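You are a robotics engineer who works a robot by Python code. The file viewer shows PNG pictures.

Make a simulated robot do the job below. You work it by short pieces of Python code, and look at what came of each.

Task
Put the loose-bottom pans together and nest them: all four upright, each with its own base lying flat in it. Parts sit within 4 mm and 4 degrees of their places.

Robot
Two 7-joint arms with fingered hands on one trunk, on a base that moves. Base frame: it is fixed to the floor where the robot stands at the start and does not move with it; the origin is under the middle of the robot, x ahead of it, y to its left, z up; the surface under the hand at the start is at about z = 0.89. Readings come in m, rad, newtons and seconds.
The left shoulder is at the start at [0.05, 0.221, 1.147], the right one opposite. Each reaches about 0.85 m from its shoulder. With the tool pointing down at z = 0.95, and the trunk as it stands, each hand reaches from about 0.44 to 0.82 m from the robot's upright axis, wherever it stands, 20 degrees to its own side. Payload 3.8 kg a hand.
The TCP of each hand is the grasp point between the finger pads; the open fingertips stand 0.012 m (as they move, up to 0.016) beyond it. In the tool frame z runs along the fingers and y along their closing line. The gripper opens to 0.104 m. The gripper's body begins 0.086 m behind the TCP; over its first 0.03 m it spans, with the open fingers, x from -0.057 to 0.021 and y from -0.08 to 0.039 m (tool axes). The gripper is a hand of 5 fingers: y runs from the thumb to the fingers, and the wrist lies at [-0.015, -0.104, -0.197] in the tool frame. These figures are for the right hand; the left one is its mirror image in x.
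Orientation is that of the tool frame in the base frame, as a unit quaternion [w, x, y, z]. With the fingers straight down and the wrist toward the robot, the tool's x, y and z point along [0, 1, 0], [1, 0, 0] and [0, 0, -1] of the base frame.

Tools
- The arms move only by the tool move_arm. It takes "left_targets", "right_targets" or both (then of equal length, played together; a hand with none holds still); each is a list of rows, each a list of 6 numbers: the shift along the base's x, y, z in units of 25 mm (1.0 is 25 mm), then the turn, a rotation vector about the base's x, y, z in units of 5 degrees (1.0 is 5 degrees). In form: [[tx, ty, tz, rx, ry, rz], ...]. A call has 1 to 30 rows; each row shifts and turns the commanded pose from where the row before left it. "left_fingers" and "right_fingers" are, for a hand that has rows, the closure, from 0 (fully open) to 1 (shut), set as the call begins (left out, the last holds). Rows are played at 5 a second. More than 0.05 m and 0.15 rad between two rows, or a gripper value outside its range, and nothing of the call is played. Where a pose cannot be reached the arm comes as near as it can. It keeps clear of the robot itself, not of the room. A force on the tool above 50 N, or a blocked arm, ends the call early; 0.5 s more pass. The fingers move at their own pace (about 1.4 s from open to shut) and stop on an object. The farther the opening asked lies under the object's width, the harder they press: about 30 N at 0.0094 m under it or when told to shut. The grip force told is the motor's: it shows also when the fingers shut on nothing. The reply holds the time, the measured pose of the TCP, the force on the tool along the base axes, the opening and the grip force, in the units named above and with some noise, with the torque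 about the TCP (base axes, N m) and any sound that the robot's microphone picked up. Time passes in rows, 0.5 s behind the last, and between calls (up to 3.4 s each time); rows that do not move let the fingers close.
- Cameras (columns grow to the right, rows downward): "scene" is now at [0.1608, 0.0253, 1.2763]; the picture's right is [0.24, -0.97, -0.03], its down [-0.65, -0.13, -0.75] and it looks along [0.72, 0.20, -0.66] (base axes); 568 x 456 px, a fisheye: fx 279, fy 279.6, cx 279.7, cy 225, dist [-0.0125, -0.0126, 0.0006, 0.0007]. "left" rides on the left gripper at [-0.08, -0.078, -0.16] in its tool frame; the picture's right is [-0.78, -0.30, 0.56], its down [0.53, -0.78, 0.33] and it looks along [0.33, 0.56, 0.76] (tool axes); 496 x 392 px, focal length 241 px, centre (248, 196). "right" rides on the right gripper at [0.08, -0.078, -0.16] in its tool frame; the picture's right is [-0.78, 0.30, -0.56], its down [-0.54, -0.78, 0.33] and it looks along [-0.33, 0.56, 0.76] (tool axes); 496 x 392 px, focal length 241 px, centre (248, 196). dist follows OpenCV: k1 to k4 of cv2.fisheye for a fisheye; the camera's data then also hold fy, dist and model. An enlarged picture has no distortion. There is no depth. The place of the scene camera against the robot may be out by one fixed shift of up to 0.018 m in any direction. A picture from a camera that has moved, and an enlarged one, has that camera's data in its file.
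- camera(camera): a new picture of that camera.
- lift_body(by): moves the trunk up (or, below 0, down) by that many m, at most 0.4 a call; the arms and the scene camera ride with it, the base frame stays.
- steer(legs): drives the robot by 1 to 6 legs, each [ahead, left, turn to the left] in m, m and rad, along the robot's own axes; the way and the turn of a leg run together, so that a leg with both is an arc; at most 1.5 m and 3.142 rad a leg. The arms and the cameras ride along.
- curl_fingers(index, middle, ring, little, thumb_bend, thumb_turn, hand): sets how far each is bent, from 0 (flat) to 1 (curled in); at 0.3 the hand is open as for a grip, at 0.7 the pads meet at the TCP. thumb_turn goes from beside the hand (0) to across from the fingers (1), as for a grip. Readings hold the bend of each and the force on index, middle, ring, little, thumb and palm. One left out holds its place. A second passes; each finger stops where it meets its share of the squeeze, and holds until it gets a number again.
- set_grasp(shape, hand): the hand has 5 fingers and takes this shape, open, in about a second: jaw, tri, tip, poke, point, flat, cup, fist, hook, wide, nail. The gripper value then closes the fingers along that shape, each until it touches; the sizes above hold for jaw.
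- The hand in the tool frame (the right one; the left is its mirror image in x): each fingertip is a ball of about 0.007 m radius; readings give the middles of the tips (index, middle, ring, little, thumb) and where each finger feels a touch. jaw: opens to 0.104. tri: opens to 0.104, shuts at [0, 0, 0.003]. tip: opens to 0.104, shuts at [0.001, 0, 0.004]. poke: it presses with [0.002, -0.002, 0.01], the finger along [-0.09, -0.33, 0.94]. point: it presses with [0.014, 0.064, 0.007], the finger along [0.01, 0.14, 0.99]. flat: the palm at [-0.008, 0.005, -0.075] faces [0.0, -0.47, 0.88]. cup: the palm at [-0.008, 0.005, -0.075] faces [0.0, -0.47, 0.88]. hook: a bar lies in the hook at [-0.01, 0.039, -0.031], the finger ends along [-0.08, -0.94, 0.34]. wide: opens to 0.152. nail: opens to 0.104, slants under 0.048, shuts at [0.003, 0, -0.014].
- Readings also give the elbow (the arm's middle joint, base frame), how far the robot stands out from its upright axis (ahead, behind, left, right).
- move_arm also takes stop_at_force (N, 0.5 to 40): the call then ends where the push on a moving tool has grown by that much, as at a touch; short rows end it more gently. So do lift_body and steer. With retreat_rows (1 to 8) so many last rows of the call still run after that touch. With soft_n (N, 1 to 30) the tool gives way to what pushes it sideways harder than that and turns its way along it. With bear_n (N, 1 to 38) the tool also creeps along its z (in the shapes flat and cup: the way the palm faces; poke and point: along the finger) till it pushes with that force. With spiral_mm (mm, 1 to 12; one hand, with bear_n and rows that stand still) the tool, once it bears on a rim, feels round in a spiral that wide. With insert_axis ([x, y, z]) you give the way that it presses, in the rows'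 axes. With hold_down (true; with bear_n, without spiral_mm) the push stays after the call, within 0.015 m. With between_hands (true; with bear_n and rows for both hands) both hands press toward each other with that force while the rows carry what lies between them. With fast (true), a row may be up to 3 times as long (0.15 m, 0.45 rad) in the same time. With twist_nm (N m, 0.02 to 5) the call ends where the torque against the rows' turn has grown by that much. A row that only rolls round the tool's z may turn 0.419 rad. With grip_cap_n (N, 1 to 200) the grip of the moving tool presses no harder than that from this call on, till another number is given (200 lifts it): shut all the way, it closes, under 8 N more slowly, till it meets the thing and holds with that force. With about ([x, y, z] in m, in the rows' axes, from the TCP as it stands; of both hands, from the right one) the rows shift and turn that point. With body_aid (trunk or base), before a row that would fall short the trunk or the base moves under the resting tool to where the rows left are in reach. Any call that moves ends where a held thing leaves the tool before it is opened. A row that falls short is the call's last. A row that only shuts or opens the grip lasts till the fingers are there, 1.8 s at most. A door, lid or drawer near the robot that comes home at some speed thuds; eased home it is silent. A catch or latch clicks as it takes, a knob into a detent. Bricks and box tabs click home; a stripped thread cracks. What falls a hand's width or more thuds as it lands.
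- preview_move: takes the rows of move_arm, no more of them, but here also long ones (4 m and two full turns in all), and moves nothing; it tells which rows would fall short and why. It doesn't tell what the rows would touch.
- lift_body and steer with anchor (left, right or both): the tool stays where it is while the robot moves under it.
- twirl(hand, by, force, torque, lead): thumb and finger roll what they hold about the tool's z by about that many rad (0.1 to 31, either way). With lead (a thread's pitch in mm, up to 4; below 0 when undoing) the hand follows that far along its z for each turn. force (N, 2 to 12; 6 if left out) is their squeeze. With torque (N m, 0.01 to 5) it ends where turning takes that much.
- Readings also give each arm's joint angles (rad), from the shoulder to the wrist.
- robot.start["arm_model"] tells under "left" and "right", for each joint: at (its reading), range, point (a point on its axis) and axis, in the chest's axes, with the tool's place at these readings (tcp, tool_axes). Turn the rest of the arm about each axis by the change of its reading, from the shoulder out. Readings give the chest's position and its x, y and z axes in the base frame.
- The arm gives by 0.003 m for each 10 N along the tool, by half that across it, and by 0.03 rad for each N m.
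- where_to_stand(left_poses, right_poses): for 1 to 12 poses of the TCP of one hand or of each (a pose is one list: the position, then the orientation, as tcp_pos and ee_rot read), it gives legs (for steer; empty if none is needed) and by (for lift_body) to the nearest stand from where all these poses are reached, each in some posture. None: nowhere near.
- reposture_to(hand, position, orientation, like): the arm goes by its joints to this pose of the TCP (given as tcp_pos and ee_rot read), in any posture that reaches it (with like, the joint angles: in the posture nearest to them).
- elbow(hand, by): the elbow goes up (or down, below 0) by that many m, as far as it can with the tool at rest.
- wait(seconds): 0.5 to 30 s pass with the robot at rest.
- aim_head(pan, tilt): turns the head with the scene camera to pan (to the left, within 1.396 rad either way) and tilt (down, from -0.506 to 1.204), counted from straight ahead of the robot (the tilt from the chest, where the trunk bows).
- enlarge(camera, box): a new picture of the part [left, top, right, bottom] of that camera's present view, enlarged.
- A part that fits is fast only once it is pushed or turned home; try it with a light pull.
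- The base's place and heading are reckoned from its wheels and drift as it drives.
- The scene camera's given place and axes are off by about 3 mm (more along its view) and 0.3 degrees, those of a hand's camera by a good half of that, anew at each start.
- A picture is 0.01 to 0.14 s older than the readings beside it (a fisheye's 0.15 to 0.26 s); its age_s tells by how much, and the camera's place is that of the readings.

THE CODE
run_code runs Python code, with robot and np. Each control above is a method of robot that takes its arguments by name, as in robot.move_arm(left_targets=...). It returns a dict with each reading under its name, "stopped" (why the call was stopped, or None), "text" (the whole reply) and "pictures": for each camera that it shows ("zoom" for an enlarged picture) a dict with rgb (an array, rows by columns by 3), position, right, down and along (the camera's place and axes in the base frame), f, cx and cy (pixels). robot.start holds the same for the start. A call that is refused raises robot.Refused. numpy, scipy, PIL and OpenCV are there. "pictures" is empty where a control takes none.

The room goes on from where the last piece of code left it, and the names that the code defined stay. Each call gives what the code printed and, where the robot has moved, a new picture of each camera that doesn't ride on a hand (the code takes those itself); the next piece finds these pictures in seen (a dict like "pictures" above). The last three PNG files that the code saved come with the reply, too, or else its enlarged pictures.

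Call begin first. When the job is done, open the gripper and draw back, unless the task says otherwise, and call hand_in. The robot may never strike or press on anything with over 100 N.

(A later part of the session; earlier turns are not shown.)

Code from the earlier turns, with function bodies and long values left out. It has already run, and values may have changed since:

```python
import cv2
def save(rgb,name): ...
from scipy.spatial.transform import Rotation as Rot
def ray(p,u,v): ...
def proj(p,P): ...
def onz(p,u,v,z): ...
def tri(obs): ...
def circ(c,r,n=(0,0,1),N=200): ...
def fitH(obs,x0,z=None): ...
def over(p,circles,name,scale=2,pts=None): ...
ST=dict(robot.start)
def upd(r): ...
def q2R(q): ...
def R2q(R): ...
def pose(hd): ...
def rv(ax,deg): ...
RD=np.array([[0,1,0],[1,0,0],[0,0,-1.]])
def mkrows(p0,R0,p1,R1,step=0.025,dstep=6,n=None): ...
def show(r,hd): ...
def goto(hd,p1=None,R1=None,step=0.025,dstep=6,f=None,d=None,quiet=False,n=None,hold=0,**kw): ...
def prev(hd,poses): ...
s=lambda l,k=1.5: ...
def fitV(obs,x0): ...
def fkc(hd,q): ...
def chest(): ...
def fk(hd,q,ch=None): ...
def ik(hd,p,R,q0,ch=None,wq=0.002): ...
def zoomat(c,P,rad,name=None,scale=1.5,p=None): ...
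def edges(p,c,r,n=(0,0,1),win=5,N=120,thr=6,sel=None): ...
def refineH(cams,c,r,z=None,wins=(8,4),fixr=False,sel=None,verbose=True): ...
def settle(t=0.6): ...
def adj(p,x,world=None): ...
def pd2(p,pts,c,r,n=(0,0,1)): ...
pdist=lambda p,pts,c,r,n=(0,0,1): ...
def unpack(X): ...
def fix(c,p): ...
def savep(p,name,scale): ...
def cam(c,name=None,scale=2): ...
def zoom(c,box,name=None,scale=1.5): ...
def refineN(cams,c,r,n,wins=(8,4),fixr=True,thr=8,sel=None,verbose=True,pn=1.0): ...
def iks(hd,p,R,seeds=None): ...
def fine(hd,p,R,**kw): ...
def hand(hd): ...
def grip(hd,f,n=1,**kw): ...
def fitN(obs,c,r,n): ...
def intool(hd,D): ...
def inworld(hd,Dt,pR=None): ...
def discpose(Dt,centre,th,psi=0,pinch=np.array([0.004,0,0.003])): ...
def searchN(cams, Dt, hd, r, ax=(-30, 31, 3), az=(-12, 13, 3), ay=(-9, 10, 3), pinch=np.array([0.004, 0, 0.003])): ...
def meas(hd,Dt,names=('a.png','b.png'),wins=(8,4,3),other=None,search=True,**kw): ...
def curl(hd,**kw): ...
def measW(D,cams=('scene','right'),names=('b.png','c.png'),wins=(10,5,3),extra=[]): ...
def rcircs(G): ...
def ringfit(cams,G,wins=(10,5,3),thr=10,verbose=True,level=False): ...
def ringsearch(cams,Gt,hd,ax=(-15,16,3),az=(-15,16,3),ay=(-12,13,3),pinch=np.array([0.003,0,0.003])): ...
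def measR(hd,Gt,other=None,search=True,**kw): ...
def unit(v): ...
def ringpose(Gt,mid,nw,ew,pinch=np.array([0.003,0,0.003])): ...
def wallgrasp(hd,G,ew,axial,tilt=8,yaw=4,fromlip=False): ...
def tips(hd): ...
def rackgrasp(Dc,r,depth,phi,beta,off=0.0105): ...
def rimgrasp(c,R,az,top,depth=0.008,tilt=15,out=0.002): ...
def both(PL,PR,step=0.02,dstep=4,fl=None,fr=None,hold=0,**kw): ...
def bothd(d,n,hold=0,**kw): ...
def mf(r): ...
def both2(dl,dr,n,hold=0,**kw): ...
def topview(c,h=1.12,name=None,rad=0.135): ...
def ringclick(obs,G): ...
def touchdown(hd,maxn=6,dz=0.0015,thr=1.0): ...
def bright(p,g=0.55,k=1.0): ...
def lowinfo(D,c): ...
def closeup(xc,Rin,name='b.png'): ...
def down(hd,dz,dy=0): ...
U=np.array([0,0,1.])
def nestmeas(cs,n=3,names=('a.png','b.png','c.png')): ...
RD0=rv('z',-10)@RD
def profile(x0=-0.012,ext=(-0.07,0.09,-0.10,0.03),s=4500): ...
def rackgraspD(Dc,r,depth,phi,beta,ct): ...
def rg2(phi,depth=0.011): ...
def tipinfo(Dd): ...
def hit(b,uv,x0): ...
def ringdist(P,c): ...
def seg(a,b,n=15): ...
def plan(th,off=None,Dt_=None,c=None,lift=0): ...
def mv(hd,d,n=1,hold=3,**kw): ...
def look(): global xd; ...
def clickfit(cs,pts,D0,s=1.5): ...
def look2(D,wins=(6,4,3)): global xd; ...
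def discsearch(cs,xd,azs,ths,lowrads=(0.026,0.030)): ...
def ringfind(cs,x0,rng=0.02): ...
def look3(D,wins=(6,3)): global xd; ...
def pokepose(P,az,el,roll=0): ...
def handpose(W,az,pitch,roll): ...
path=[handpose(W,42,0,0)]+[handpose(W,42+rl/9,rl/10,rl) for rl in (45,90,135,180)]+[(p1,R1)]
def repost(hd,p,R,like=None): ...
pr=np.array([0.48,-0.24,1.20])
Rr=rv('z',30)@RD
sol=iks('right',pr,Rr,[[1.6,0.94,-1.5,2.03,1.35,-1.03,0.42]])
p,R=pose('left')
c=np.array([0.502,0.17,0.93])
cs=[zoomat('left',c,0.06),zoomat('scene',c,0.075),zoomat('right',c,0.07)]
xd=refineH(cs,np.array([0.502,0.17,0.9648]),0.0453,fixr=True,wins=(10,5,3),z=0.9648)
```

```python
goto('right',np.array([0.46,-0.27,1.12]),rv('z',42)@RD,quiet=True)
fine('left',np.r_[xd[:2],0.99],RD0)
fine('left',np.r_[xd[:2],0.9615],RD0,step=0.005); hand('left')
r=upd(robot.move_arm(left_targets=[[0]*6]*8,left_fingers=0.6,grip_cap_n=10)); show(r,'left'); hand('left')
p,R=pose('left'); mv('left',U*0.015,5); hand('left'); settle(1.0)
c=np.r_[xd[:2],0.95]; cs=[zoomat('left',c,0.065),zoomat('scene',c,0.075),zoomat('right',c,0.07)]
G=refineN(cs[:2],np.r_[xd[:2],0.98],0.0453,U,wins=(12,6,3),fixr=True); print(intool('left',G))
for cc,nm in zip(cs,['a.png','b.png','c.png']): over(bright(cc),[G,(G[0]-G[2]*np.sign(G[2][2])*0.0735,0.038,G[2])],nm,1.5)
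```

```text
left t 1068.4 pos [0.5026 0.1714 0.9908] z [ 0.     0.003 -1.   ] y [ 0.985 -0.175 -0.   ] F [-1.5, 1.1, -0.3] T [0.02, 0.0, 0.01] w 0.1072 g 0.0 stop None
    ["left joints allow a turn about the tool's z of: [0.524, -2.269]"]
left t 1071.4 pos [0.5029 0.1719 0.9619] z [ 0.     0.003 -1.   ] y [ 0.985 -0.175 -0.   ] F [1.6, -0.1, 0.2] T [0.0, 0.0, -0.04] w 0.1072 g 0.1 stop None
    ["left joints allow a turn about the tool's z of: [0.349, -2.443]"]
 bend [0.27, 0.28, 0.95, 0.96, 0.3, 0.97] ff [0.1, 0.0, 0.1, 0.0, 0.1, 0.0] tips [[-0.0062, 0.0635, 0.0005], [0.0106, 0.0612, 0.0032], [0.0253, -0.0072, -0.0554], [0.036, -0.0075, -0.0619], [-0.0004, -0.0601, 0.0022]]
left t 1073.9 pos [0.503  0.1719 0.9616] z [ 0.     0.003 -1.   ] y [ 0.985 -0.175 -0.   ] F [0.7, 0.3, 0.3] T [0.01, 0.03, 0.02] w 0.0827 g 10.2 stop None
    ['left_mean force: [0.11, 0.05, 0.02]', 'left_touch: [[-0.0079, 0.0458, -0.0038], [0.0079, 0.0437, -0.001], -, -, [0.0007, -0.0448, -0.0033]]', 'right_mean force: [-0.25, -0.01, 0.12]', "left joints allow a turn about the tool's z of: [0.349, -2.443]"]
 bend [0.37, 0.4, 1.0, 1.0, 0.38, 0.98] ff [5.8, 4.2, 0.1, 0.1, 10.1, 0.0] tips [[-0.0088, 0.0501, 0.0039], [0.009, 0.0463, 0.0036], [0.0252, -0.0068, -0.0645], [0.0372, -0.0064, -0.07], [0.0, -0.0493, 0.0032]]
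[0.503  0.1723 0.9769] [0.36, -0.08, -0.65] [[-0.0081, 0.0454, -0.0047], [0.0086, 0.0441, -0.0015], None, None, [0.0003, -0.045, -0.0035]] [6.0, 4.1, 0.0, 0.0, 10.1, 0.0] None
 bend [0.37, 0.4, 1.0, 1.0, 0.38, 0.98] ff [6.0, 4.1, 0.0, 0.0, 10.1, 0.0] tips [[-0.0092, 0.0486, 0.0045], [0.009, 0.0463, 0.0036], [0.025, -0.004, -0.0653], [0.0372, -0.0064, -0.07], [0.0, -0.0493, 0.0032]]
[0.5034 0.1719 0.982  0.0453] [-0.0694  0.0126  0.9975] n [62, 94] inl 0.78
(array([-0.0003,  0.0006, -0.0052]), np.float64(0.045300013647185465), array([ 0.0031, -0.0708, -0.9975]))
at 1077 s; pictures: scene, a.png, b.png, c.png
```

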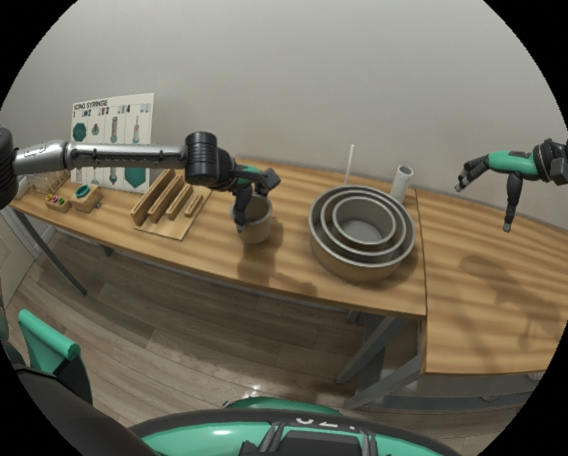

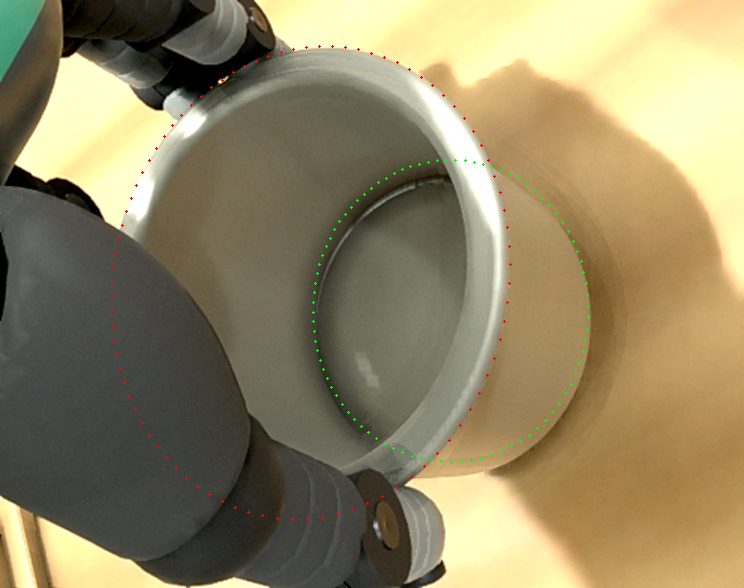

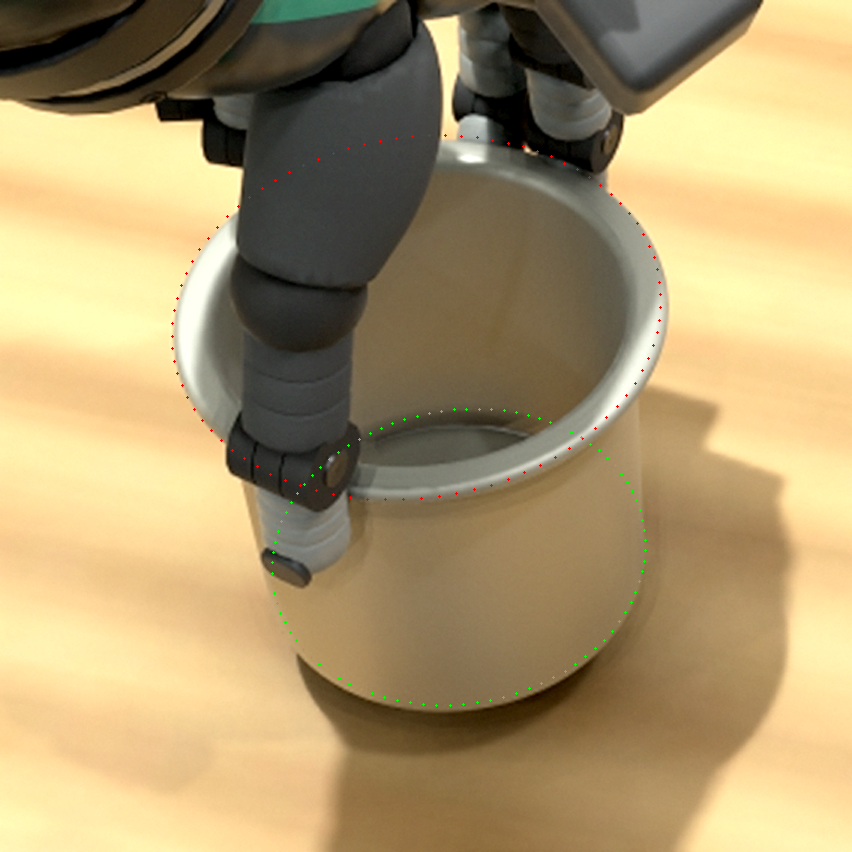

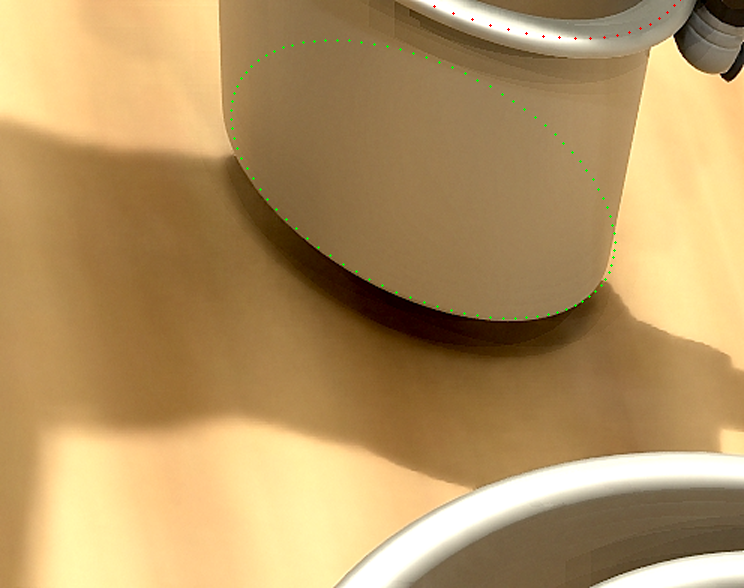

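```python
p,R=pose('left'); goto('left',np.r_[p[:2],1.085],R,quiet=True)
RN=rv('z',-35)@RD; Nc=np.array([0.5317,-0.0722])
prev('left',[(np.r_[Nc,1.085],RN),(np.r_[Nc,0.972],RN)])
fine('left',np.r_[Nc,1.085],RN)
r=goto('left',np.r_[Nc,0.99],RN,step=0.008,hold=3,stop_at_force=6); settle(0.8); hand('left')
p,R=pose('left'); c=np.r_[Nc,0.97]
cs=[zoomat('left',c,0.11),zoomat('scene',c,0.125),zoomat('right',c,0.125)]
N=nestmeas(cs)
GDn=refineN(cs,p+R@[0,0.0006,-0.0045],0.0453,U,wins=(8,4,3),fixr=True); print(intool('left',GDn),'rel C',GDn[0]-N[2][:3],'rel A',GDn[0]-N[0][:3])
for cc,nm in zip(cs,['a.png','b.png','c.png']): over(cc,[(x[:3],x[3]) for x in N]+[GDn],nm,1.5)
```

```text
5 every row is in reach
left fingertips at the last pose, as now bent (base frame): [[0.566, -0.108, 0.971], [0.574, -0.091, 0.971], [0.541, -0.049, 1.04], [0.547, -0.038, 1.044], [0.49, -0.044, 0.972]]
left t 1082.1 pos [ 0.5336 -0.073   1.0856] z [ 0.  0. -1.] y [ 0.819 -0.573  0.   ] F [0.7, 0.6, -1.5] T [0.02, 0.03, 0.01] w 0.0842 g 9.2 stop None
    ['left_touch: [[-0.0082, 0.0447, -0.0049], [0.0077, 0.0446, -0.0024], -, -, [-0.0002, -0.0447, -0.0025]]', "left joints allow a turn about the tool's z of: [1.396, -1.92]"]
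left t 1087.4 pos [ 0.5316 -0.0691  0.9868] z [ 0.  0. -1.] y [ 0.819 -0.573  0.   ] F [-0.2, 0.4, -0.3] T [-0.03, -0.01, 0.02] w 0.083 g 9.5 stop None
    ['left_mean force: [-0.09, -0.28, -1.18]', 'left_touch: [[-0.0076, 0.0451, -0.0054], [0.0077, 0.0428, -0.0005], -, -, [0.0, -0.045, -0.0034]]', 'right_mean force: [0.14, 0.22, -0.05]', "left joints allow a turn about the tool's z of: [1.396, -1.745]"]
 bend [0.38, 0.4, 1.0, 1.0, 0.37, 0.98] ff [6.5, 3.3, 0.0, 0.1, 9.4, 0.0] tips [[-0.0087, 0.0492, 0.0047], [0.0089, 0.0456, 0.0044], [0.0253, -0.0039, -0.0664], [0.0372, -0.0064, -0.07], [-0.0008, -0.0495, 0.0038]]
[ 0.5335 -0.0724  0.9637  0.1215] n [18, 109, 98] inl 0.62
[ 0.5338 -0.0731  0.9673  0.0961] n [24, 111, 95] inl 0.66
[ 0.5335 -0.0713  0.9697  0.0707] n [64, 107, 92] inl 0.49
offsets mm [array([0., 0., 0.]), array([ 0.3, -0.7,  3.6]), array([0. , 1.1, 6.1])]
[ 0.5354 -0.0688  0.9881  0.0453] [-0.0754 -0.0484  0.996 ] n [45, 88, 108] inl 0.54
(array([ 0.0023,  0.003 , -0.0013]), np.float64(0.04529988628502704), array([-0.0829, -0.034 , -0.996 ])) rel C [0.0019 0.0025 0.0184] rel A [0.002  0.0036 0.0245]
at 1088 s; pictures: scene, a.png, b.png, c.png
```

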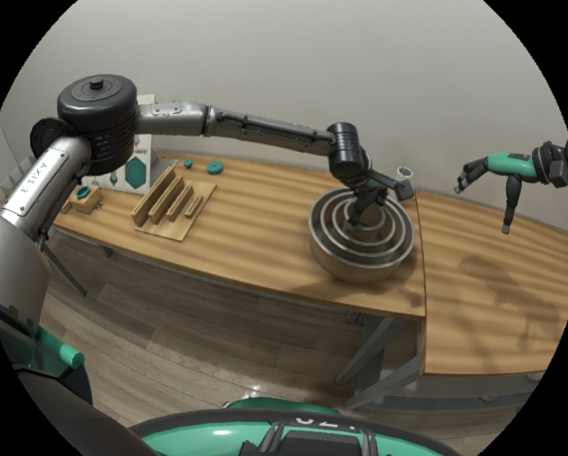

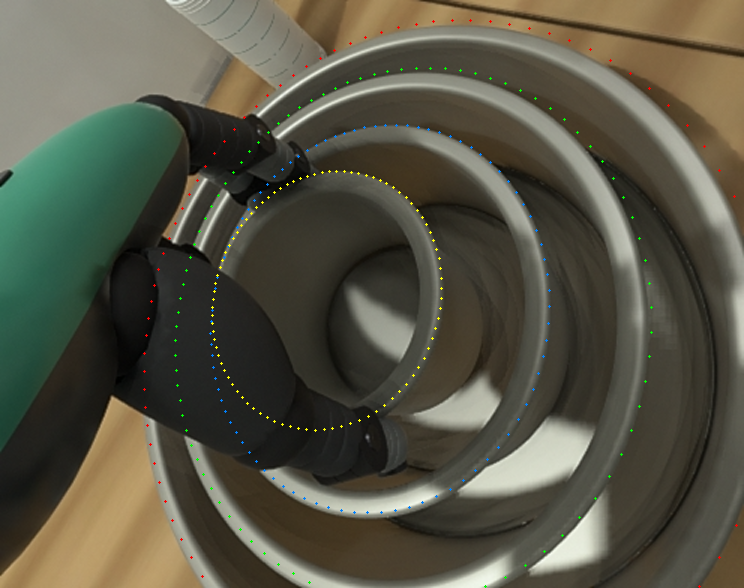

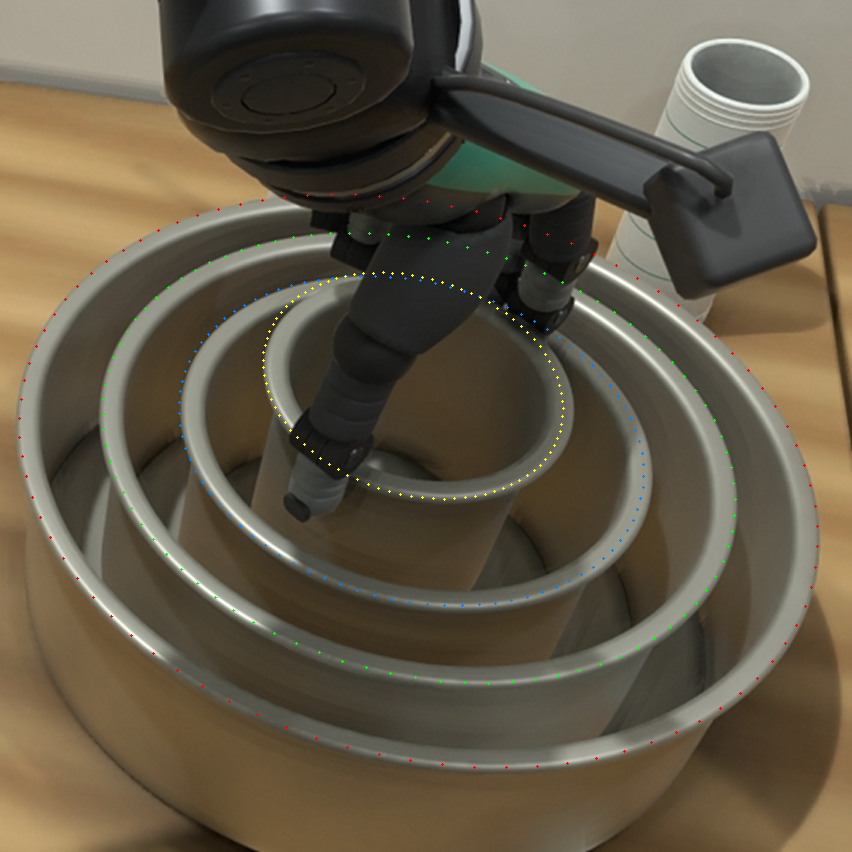

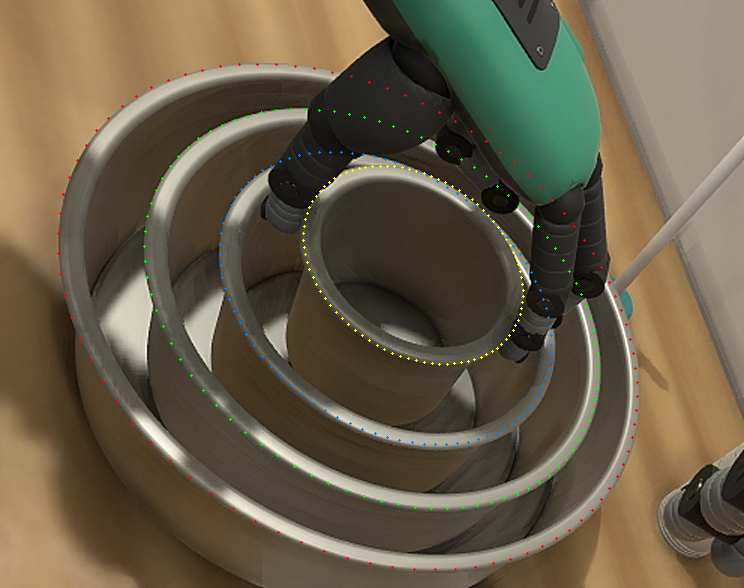

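```python
mv('left',[0,-0.002,-0.009],5); settle(0.8)
def percam(cs,zD,names=('a.png','b.png','c.png'),c0=(0.532,-0.0725)):
    allo=[]
    for cc,nm in zip(cs,names):
        out=[]; c=np.array(c0)
        for z,r in [(0.9648,.1215),(0.9686,.0961),(0.9724,.0707),(zD,.0453)]:
            best=None
            for dx,dy in [(0,0),(.003,0),(-.003,0),(0,.003),(0,-.003)]:
                x=refineH([cc],np.r_[c+[dx,dy],z],r,fixr=True,z=z,wins=(5,3),verbose=False)
                e=edges(cc,x[:3],r,win=max(2,2*cc['f']/500)); sc=np.sum(abs(pdist(cc,e,x[:3],r)/cc['f']*300)<0.4) if len(e)>3 else 0
                if best is None or sc>best[0]: best=(sc,x)
            out.append(best[1])
        over(cc,[(x[:3],x[3]) for x in out],nm,1.5)
        print('A',out[0][:2],'offsets mm',[((o[:2]-out[0][:2])*1000).round(1) for o in out[1:]]); allo.append(out)
    return allo
p,R=pose('left'); cs=[zoomat('left',c,0.12),zoomat('scene',c,0.125),zoomat('right',c,0.125)]
O=percam(cs,p[2]+0.0035)
```

```text
[ 0.5286 -0.0705  0.9783] [0.06, 0.05, -0.97] [[-0.0084, 0.0448, -0.0046], [0.0071, 0.0432, -0.0011], None, None, [0.0007, -0.045, -0.0041]] [6.3, 3.5, 0.1, 0.1, 9.5, 0.1] None
A [ 0.5335 -0.0711] offsets mm [array([-0. , -0.7]), array([-1.3, -0.5]), array([-1.9,  0.3])]
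A [ 0.5319 -0.0721] offsets mm [array([ 0.1, -0.6]), array([-1.4, -0.4]), array([-2.8,  0.8])]
A [ 0.5339 -0.073 ] offsets mm [array([-0.1, -0.9]), array([-1.6, -0.8]), array([0.6, 2. ])]
at 1091 s; pictures: scene, a.png, b.png, c.png
```

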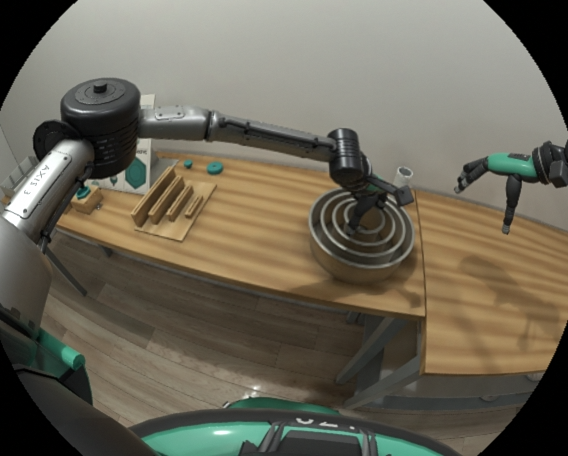

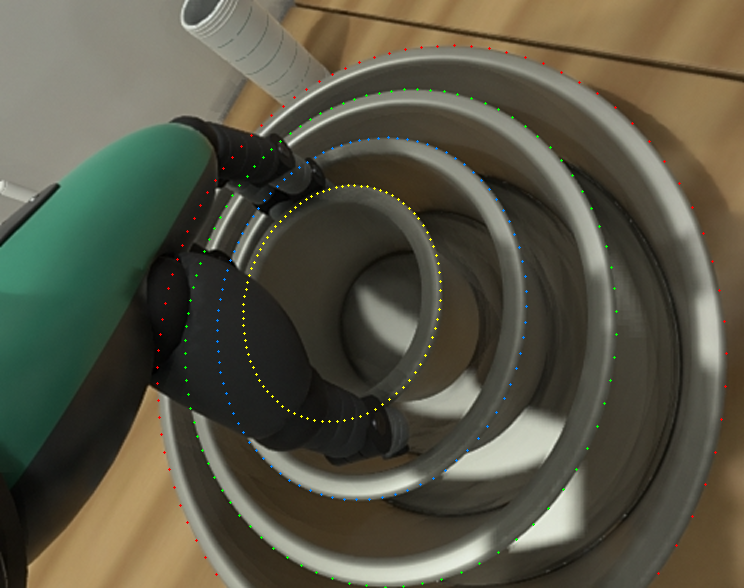

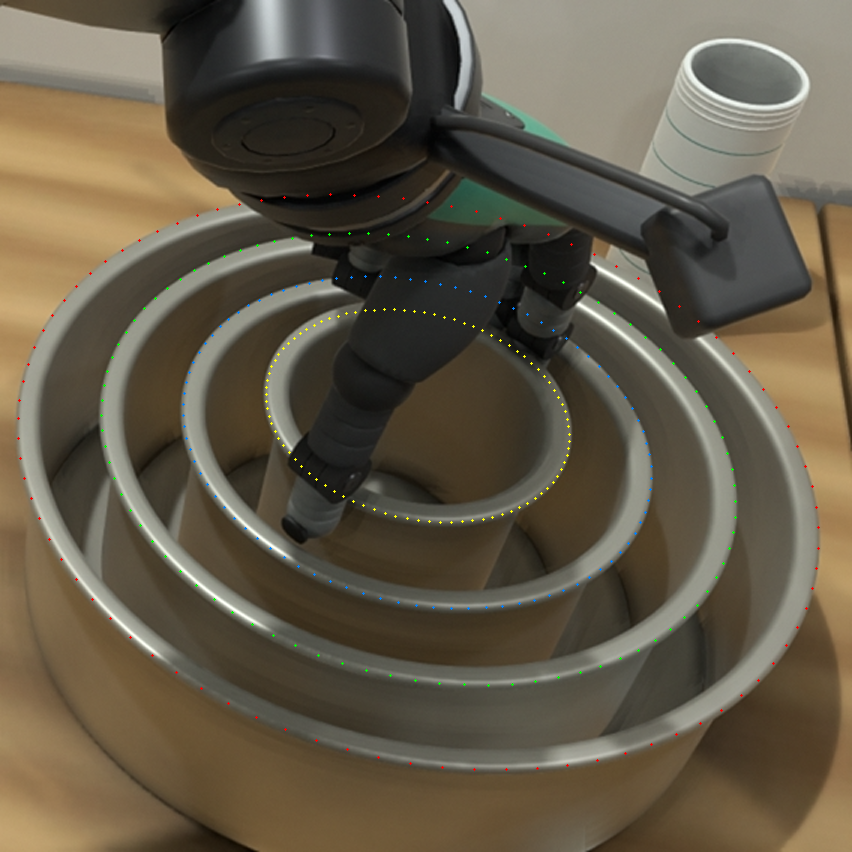

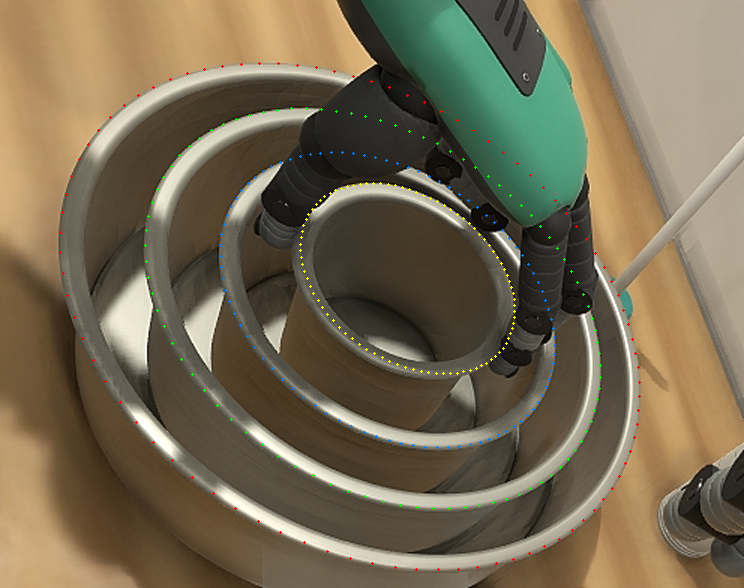

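```python
mv('left',[0.0013,-0.001,-0.002],2)
for i in range(8):
    r=mv('left',-U*0.0012,1,hold=4)
    if r['left_mean force'][2]>0.6: break
settle(0.6); cs=[zoomat('left',c,0.12),zoomat('scene',c,0.125),zoomat('right',c,0.125)]
O=percam(cs,0.9762); hand('left')
```

```text
[ 0.5312 -0.0723  0.9739] [-0.12, -0.27, -0.83] [[-0.0079, 0.0452, -0.0048], [0.0081, 0.0427, -0.0007], None, None, [-0.0017, -0.045, -0.0027]] [6.6, 3.3, 0.1, 0.0, 9.5, 0.1] None
[ 0.5324 -0.0716  0.9746] [0.02, 0.32, -0.73] [[-0.0088, 0.0445, -0.0053], [0.0083, 0.043, -0.0009], None, None, [-0.0004, -0.0455, -0.004]] [6.3, 3.7, 0.1, 0.0, 9.4, 0.0] None
[ 0.5322 -0.0718  0.9732] [0.16, 0.01, -0.92] [[-0.0078, 0.0444, -0.0037], [0.0077, 0.0432, -0.0017], None, None, [0.0003, -0.0452, -0.0033]] [6.3, 3.5, 0.0, 0.0, 9.5, 0.0] None
[ 0.531  -0.072   0.9724] [0.23, 0.11, -0.9] [[-0.0083, 0.0448, -0.0037], [0.0081, 0.043, -0.0017], None, None, [-0.0009, -0.0452, -0.0038]] [6.2, 3.7, 0.1, 0.1, 9.5, 0.0] None
[ 0.5311 -0.0721  0.9721] [0.0, 0.63, -0.14] [[-0.0083, 0.0446, -0.0053], [0.0086, 0.0432, -0.0008], None, None, [0.0, -0.0447, -0.0041]] [5.9, 3.9, 0.0, 0.1, 9.2, 0.0] None
[ 0.5317 -0.0714  0.9708] [0.58, 0.11, 1.37] [[-0.0079, 0.0446, -0.0053], [0.008, 0.043, -0.0011], None, None, [0.0005, -0.0444, -0.0036]] [6.4, 3.8, 0.1, 0.0, 9.2, 0.0] None
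A [ 0.532  -0.0708] offsets mm [array([-0.3, -2.3]), array([-2.1, -0.8]), array([-0.8, -1.5])]
A [ 0.5319 -0.0723] offsets mm [array([-0. , -0.6]), array([-1.6, -0.4]), array([-1.3, -0.5])]
A [ 0.534 -0.073] offsets mm [array([-0.2, -0.9]), array([-1.7, -0.9]), array([ 1.5, -0.1])]
 bend [0.38, 0.41, 1.0, 1.0, 0.38, 0.98] ff [6.4, 3.8, 0.0, 0.0, 9.1, 0.0] tips [[-0.0087, 0.0492, 0.0047], [0.0089, 0.0449, 0.0025], [0.0253, -0.0039, -0.0664], [0.0372, -0.0064, -0.07], [0.0002, -0.0496, 0.0033]]
at 1098 s; pictures: scene, a.png, b.png, c.png
```

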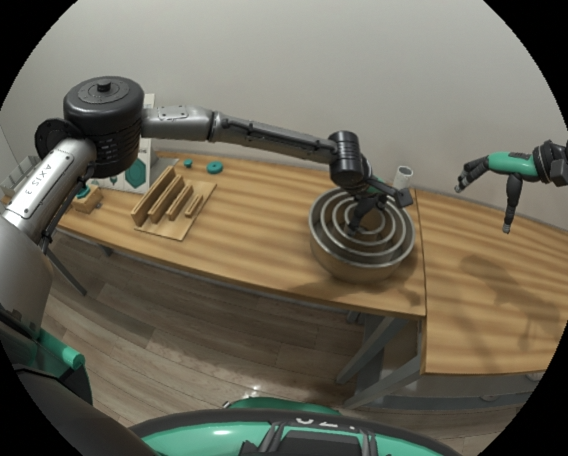

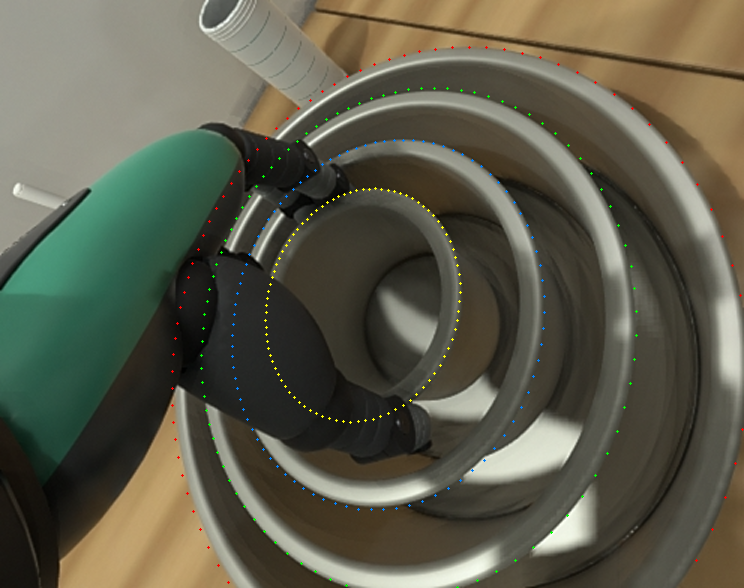

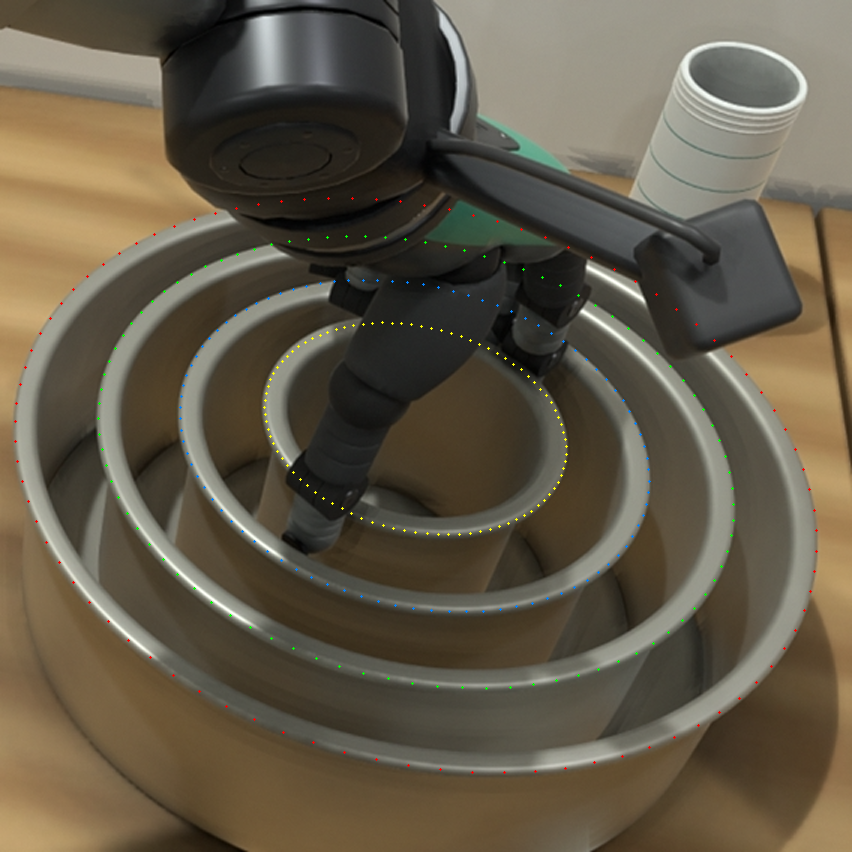

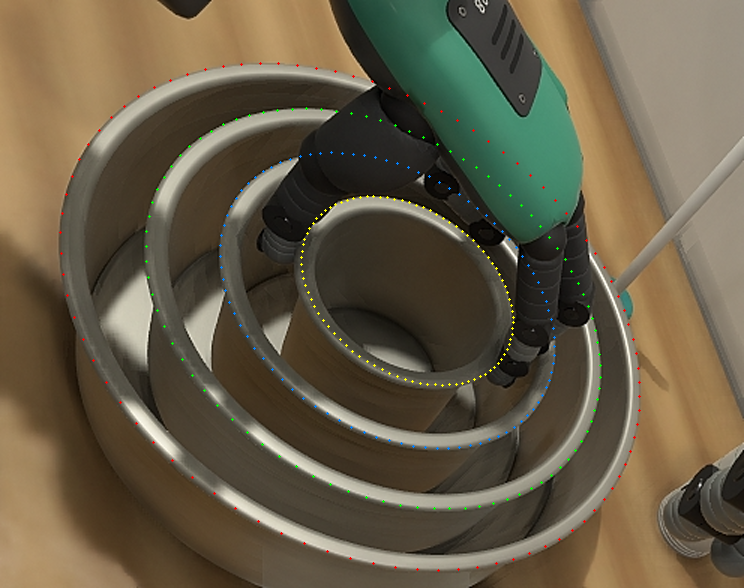

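```python
r=upd(robot.move_arm(left_targets=[[0]*6]*6,left_fingers=0.09)); show(r,'left'); hand('left')
for i in range(4):
    r=mv('left',U*0.003,2,hold=2)
mv('left',U*0.02,5,hold=2)
p,R=pose('left'); goto('left',p+U*0.08,R,quiet=True)
goto('left',np.array([0.47,0.14,1.16]),rv('z',-45)@RD,f=0.0,grip_cap_n=200)
goto('right',np.array([0.45,-0.22,1.16]),rv('z',0)@RD,quiet=True); goto('right',np.array([0.47,-0.10,1.17]),rv('z',-40)@RD); settle(1.2)
cs=[zoomat('right',c,0.135),zoomat('scene',c,0.135),zoomat('left',c,0.135)]
O=percam(cs,0.9762)
```

```text
left t 1100.5 pos [ 0.5316 -0.0714  0.9704] z [ 0.001 -0.002 -1.   ] y [ 0.819 -0.573  0.002] F [-1.0, 0.2, 0.1] T [0.03, -0.02, -0.01] w 0.0935 g 0.0 stop None
    ['left_mean force: [-0.34, 0.33, 0.52]', 'left_touch: [-, [0.0097, 0.0648, -0.0038], -, -, [-0.0039, -0.062, 0.0012]]', 'right_mean force: [0.24, 0.01, 0.12]', "left joints allow a turn about the tool's z of: [1.396, -1.745]"]
 bend [0.34, 0.34, 0.95, 0.96, 0.34, 0.98] ff [0.2, 2.7, 0.1, 0.1, 2.0, 0.0] tips [[-0.0083, 0.0542, 0.0038], [0.0087, 0.0542, 0.0036], [0.025, -0.0074, -0.0557], [0.0378, -0.0083, -0.0623], [0.0005, -0.0541, 0.0031]]
[ 0.5311 -0.0714  0.9732] [-0.19, -0.4, -0.06] [None, [0.0093, 0.0655, 0.0007], None, None, [-0.0042, -0.0625, 0.0018]] [0.0, 1.6, 0.1, 0.1, 1.8, 0.0] None
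[ 0.5305 -0.0723  0.9768] [0.32, -0.33, -0.17] None [0.0, 0.0, 0.0, 0.1, 0.3, 0.0] None
[ 0.5317 -0.0717  0.9796] [0.3, -0.34, 0.01] [None, None, None, None, [-0.0035, -0.0621, 0.0075]] [0.0, 0.0, 0.1, 0.0, 0.4, 0.0] None
[ 0.5304 -0.0719  0.9828] [-0.27, 0.36, 0.09] None [0.0, 0.1, 0.0, 0.1, 0.1, 0.1] None
[ 0.5309 -0.0717  1.0038] [-0.03, 0.51, 0.31] None [0.0, 0.0, 0.0, 0.0, 0.1, 0.0] None
left t 1110.0 pos [0.4736 0.1416 1.1575] z [-0.002  0.004 -1.   ] y [ 0.707 -0.707 -0.004] F [0.3, -1.1, -0.3] T [0.0, 0.0, 0.01] w 0.1038 g 0.0 stop None
    ["left joints allow a turn about the tool's z of: [2.793, -3.142]"]
right t 1113.8 pos [ 0.4689 -0.1009  1.1693] z [ 0.001 -0.006 -1.   ] y [ 0.77  -0.639  0.005] F [1.3, -0.3, 1.1] T [-0.03, -0.01, -0.01] w 0.1019 g 0.1 stop None
    ["right joints allow a turn about the tool's z of: [1.745, -4.363]"]
A [ 0.5327 -0.0702] offsets mm [array([-0.6, -0.5]), array([-1.2, -0.3]), array([ 0. , -0.5])]
A [ 0.5321 -0.0722] offsets mm [array([-0. , -0.7]), array([-1.1, -0.4]), array([-0.1, -0.3])]
A [ 0.5334 -0.0703] offsets mm [array([-0.1, -0.7]), array([-1.1, -0.2]), array([-0.2,  0. ])]
at 1115 s; pictures: scene, a.png, b.png, c.png
```

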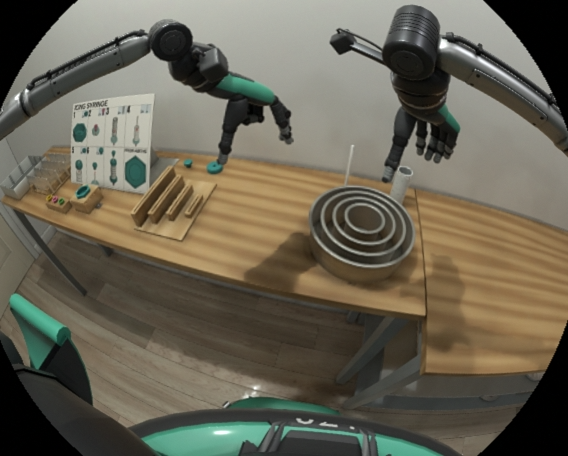

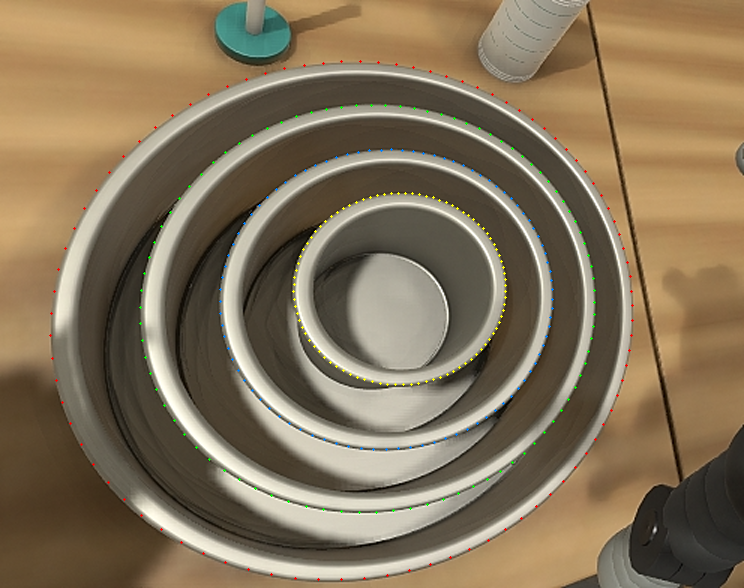

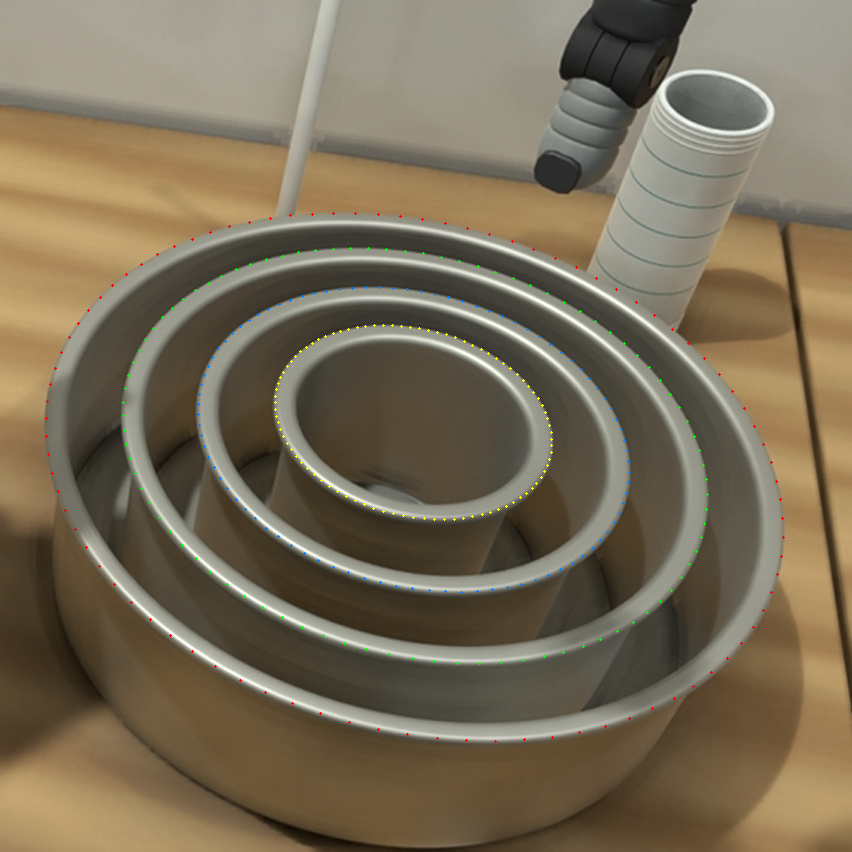

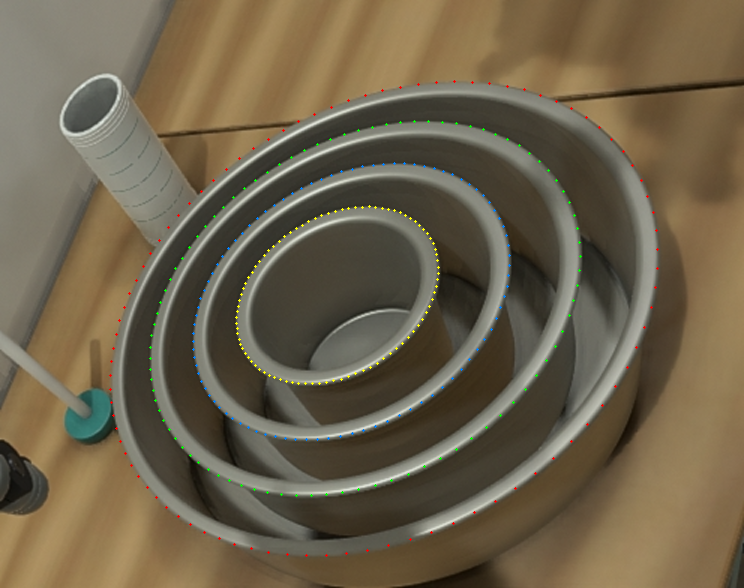

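```python
for o,nm in zip(O[1],'ABCD'):
    g=refineN(cs,o[:3],o[3],U,wins=(5,3),fixr=True); print(nm,'z %.4f tilt %.1f'%(g[0][2],np.degrees(np.arccos(abs(g[2][2])))))
goto('right',np.array([0.53,-0.12,1.17]),rv('z',-40)@RD,quiet=True); settle(1.2)
a=zoomat('right',[0.532,-0.072,0.93],0.055); x=refineH([a],np.r_[0.5325,-0.072,0.9762],0.0453,fixr=True,z=0.9762)
over(a,[(x[:3],x[3]),(np.r_[x[:2],0.9045],0.0357)],'a.png',1.5)
goto('right',np.array([0.44,-0.32,1.15]),RD,f=0.0); 
upd(robot.set_grasp(shape='jaw',hand='left')); goto('left',np.array([0.42,0.30,1.17]),RD,f=0.0); settle(1.5)
s0=robot.start['pictures']['scene']; s0=fix('scene',s0) if 'fixed' not in s0 else s0
s1=cam('scene')
def ortho(p,z=0.90,s=900):
    ys=np.arange(1.0,-0.45,-1/s); xs=np.arange(0.90,0.33,-1/s); Y,X=np.meshgrid(ys,xs)
    q=proj(p,np.c_[X.ravel(),Y.ravel(),np.full(X.size,z)]).astype(np.float32)
    return cv2.remap(np.ascontiguousarray(p['rgb']),q[:,0].reshape(X.shape),q[:,1].reshape(X.shape),cv2.INTER_CUBIC)
save(np.vstack([ortho(s0),ortho(s1)]),'b.png')
```

```text
[ 0.5332 -0.0707  0.964   0.1215] [0.0028 0.0014 1.    ] n [112, 102, 113] inl 0.74
A z 0.9640 tilt 0.2
[ 0.5332 -0.0716  0.9676  0.0961] [ 0.0017 -0.0012  1.    ] n [117, 104, 120] inl 0.82
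B z 0.9676 tilt 0.1
[ 0.5323 -0.0713  0.9713  0.0707] [ 0.001  -0.0009  1.    ] n [117, 111, 120] inl 0.77
C z 0.9713 tilt 0.1
[ 0.5332 -0.0711  0.9751  0.0453] [ 0.0001 -0.0025  1.    ] n [120, 120, 120] inl 0.78
D z 0.9751 tilt 0.1
[ 0.5317 -0.0718  0.9762  0.0453] n [119] inl 0.64
right t 1119.6 pos [ 0.4382 -0.3186  1.15  ] z [ 0.003 -0.003 -1.   ] y [1.    0.006 0.003] F [0.2, -0.3, 0.9] T [-0.03, -0.02, 0.01] w 0.1019 g 0.0 stop None
    ["right joints allow a turn about the tool's z of: [2.443, -3.316]"]
left t 1122.7 pos [0.4177 0.2986 1.173 ] z [ 0.001  0.001 -1.   ] y [1.    0.003 0.001] F [0.4, 0.3, -0.4] T [-0.04, 0.02, 0.0] w 0.1038 g 0.0 stop None
    ["left joints allow a turn about the tool's z of: [3.491, -2.443]"]
at 1124 s; pictures: scene, a.png, b.png
```

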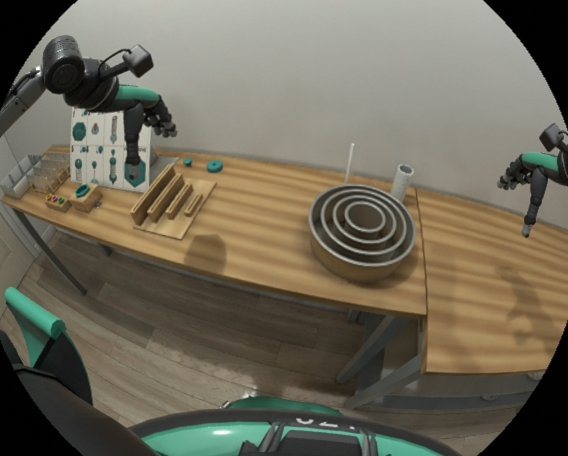

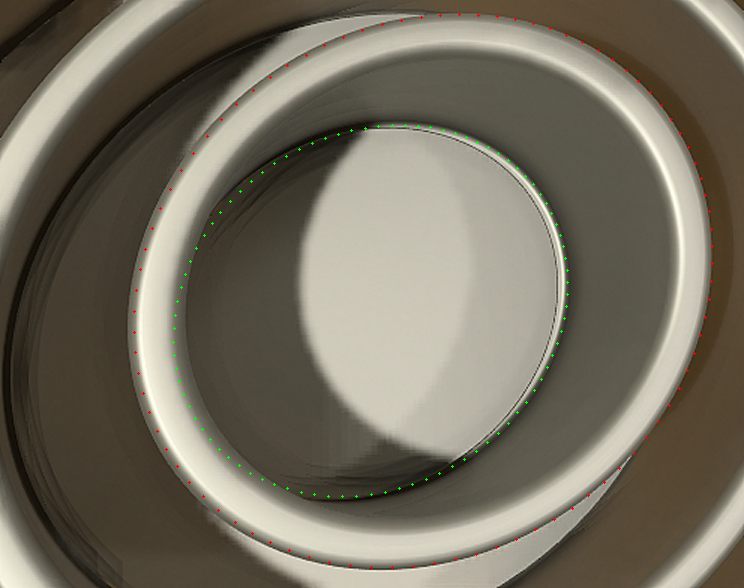

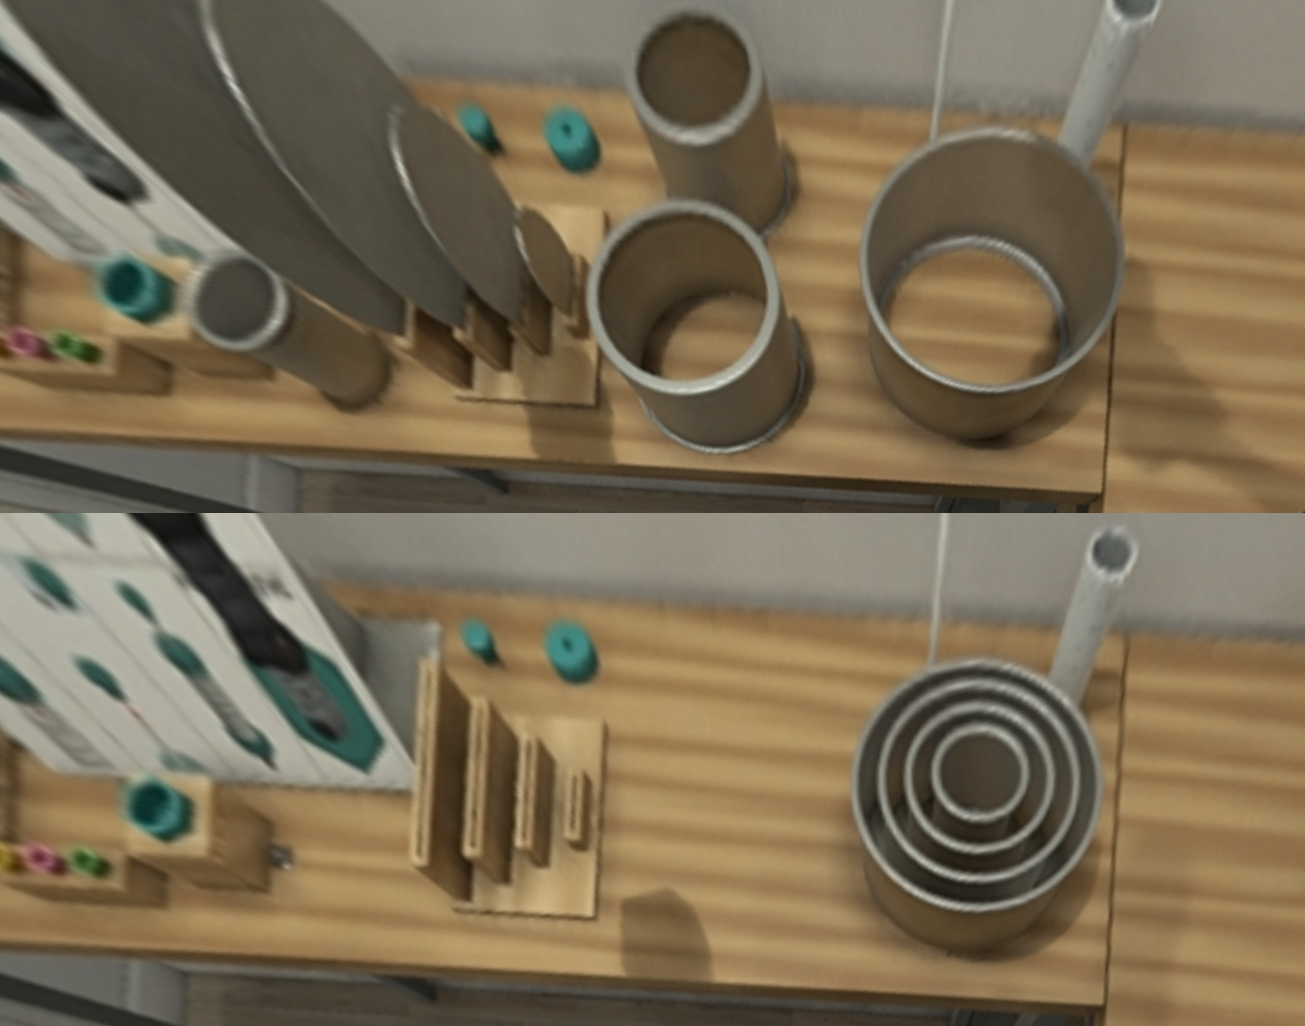

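Request:
hand_in()

```text
Handed in.
```

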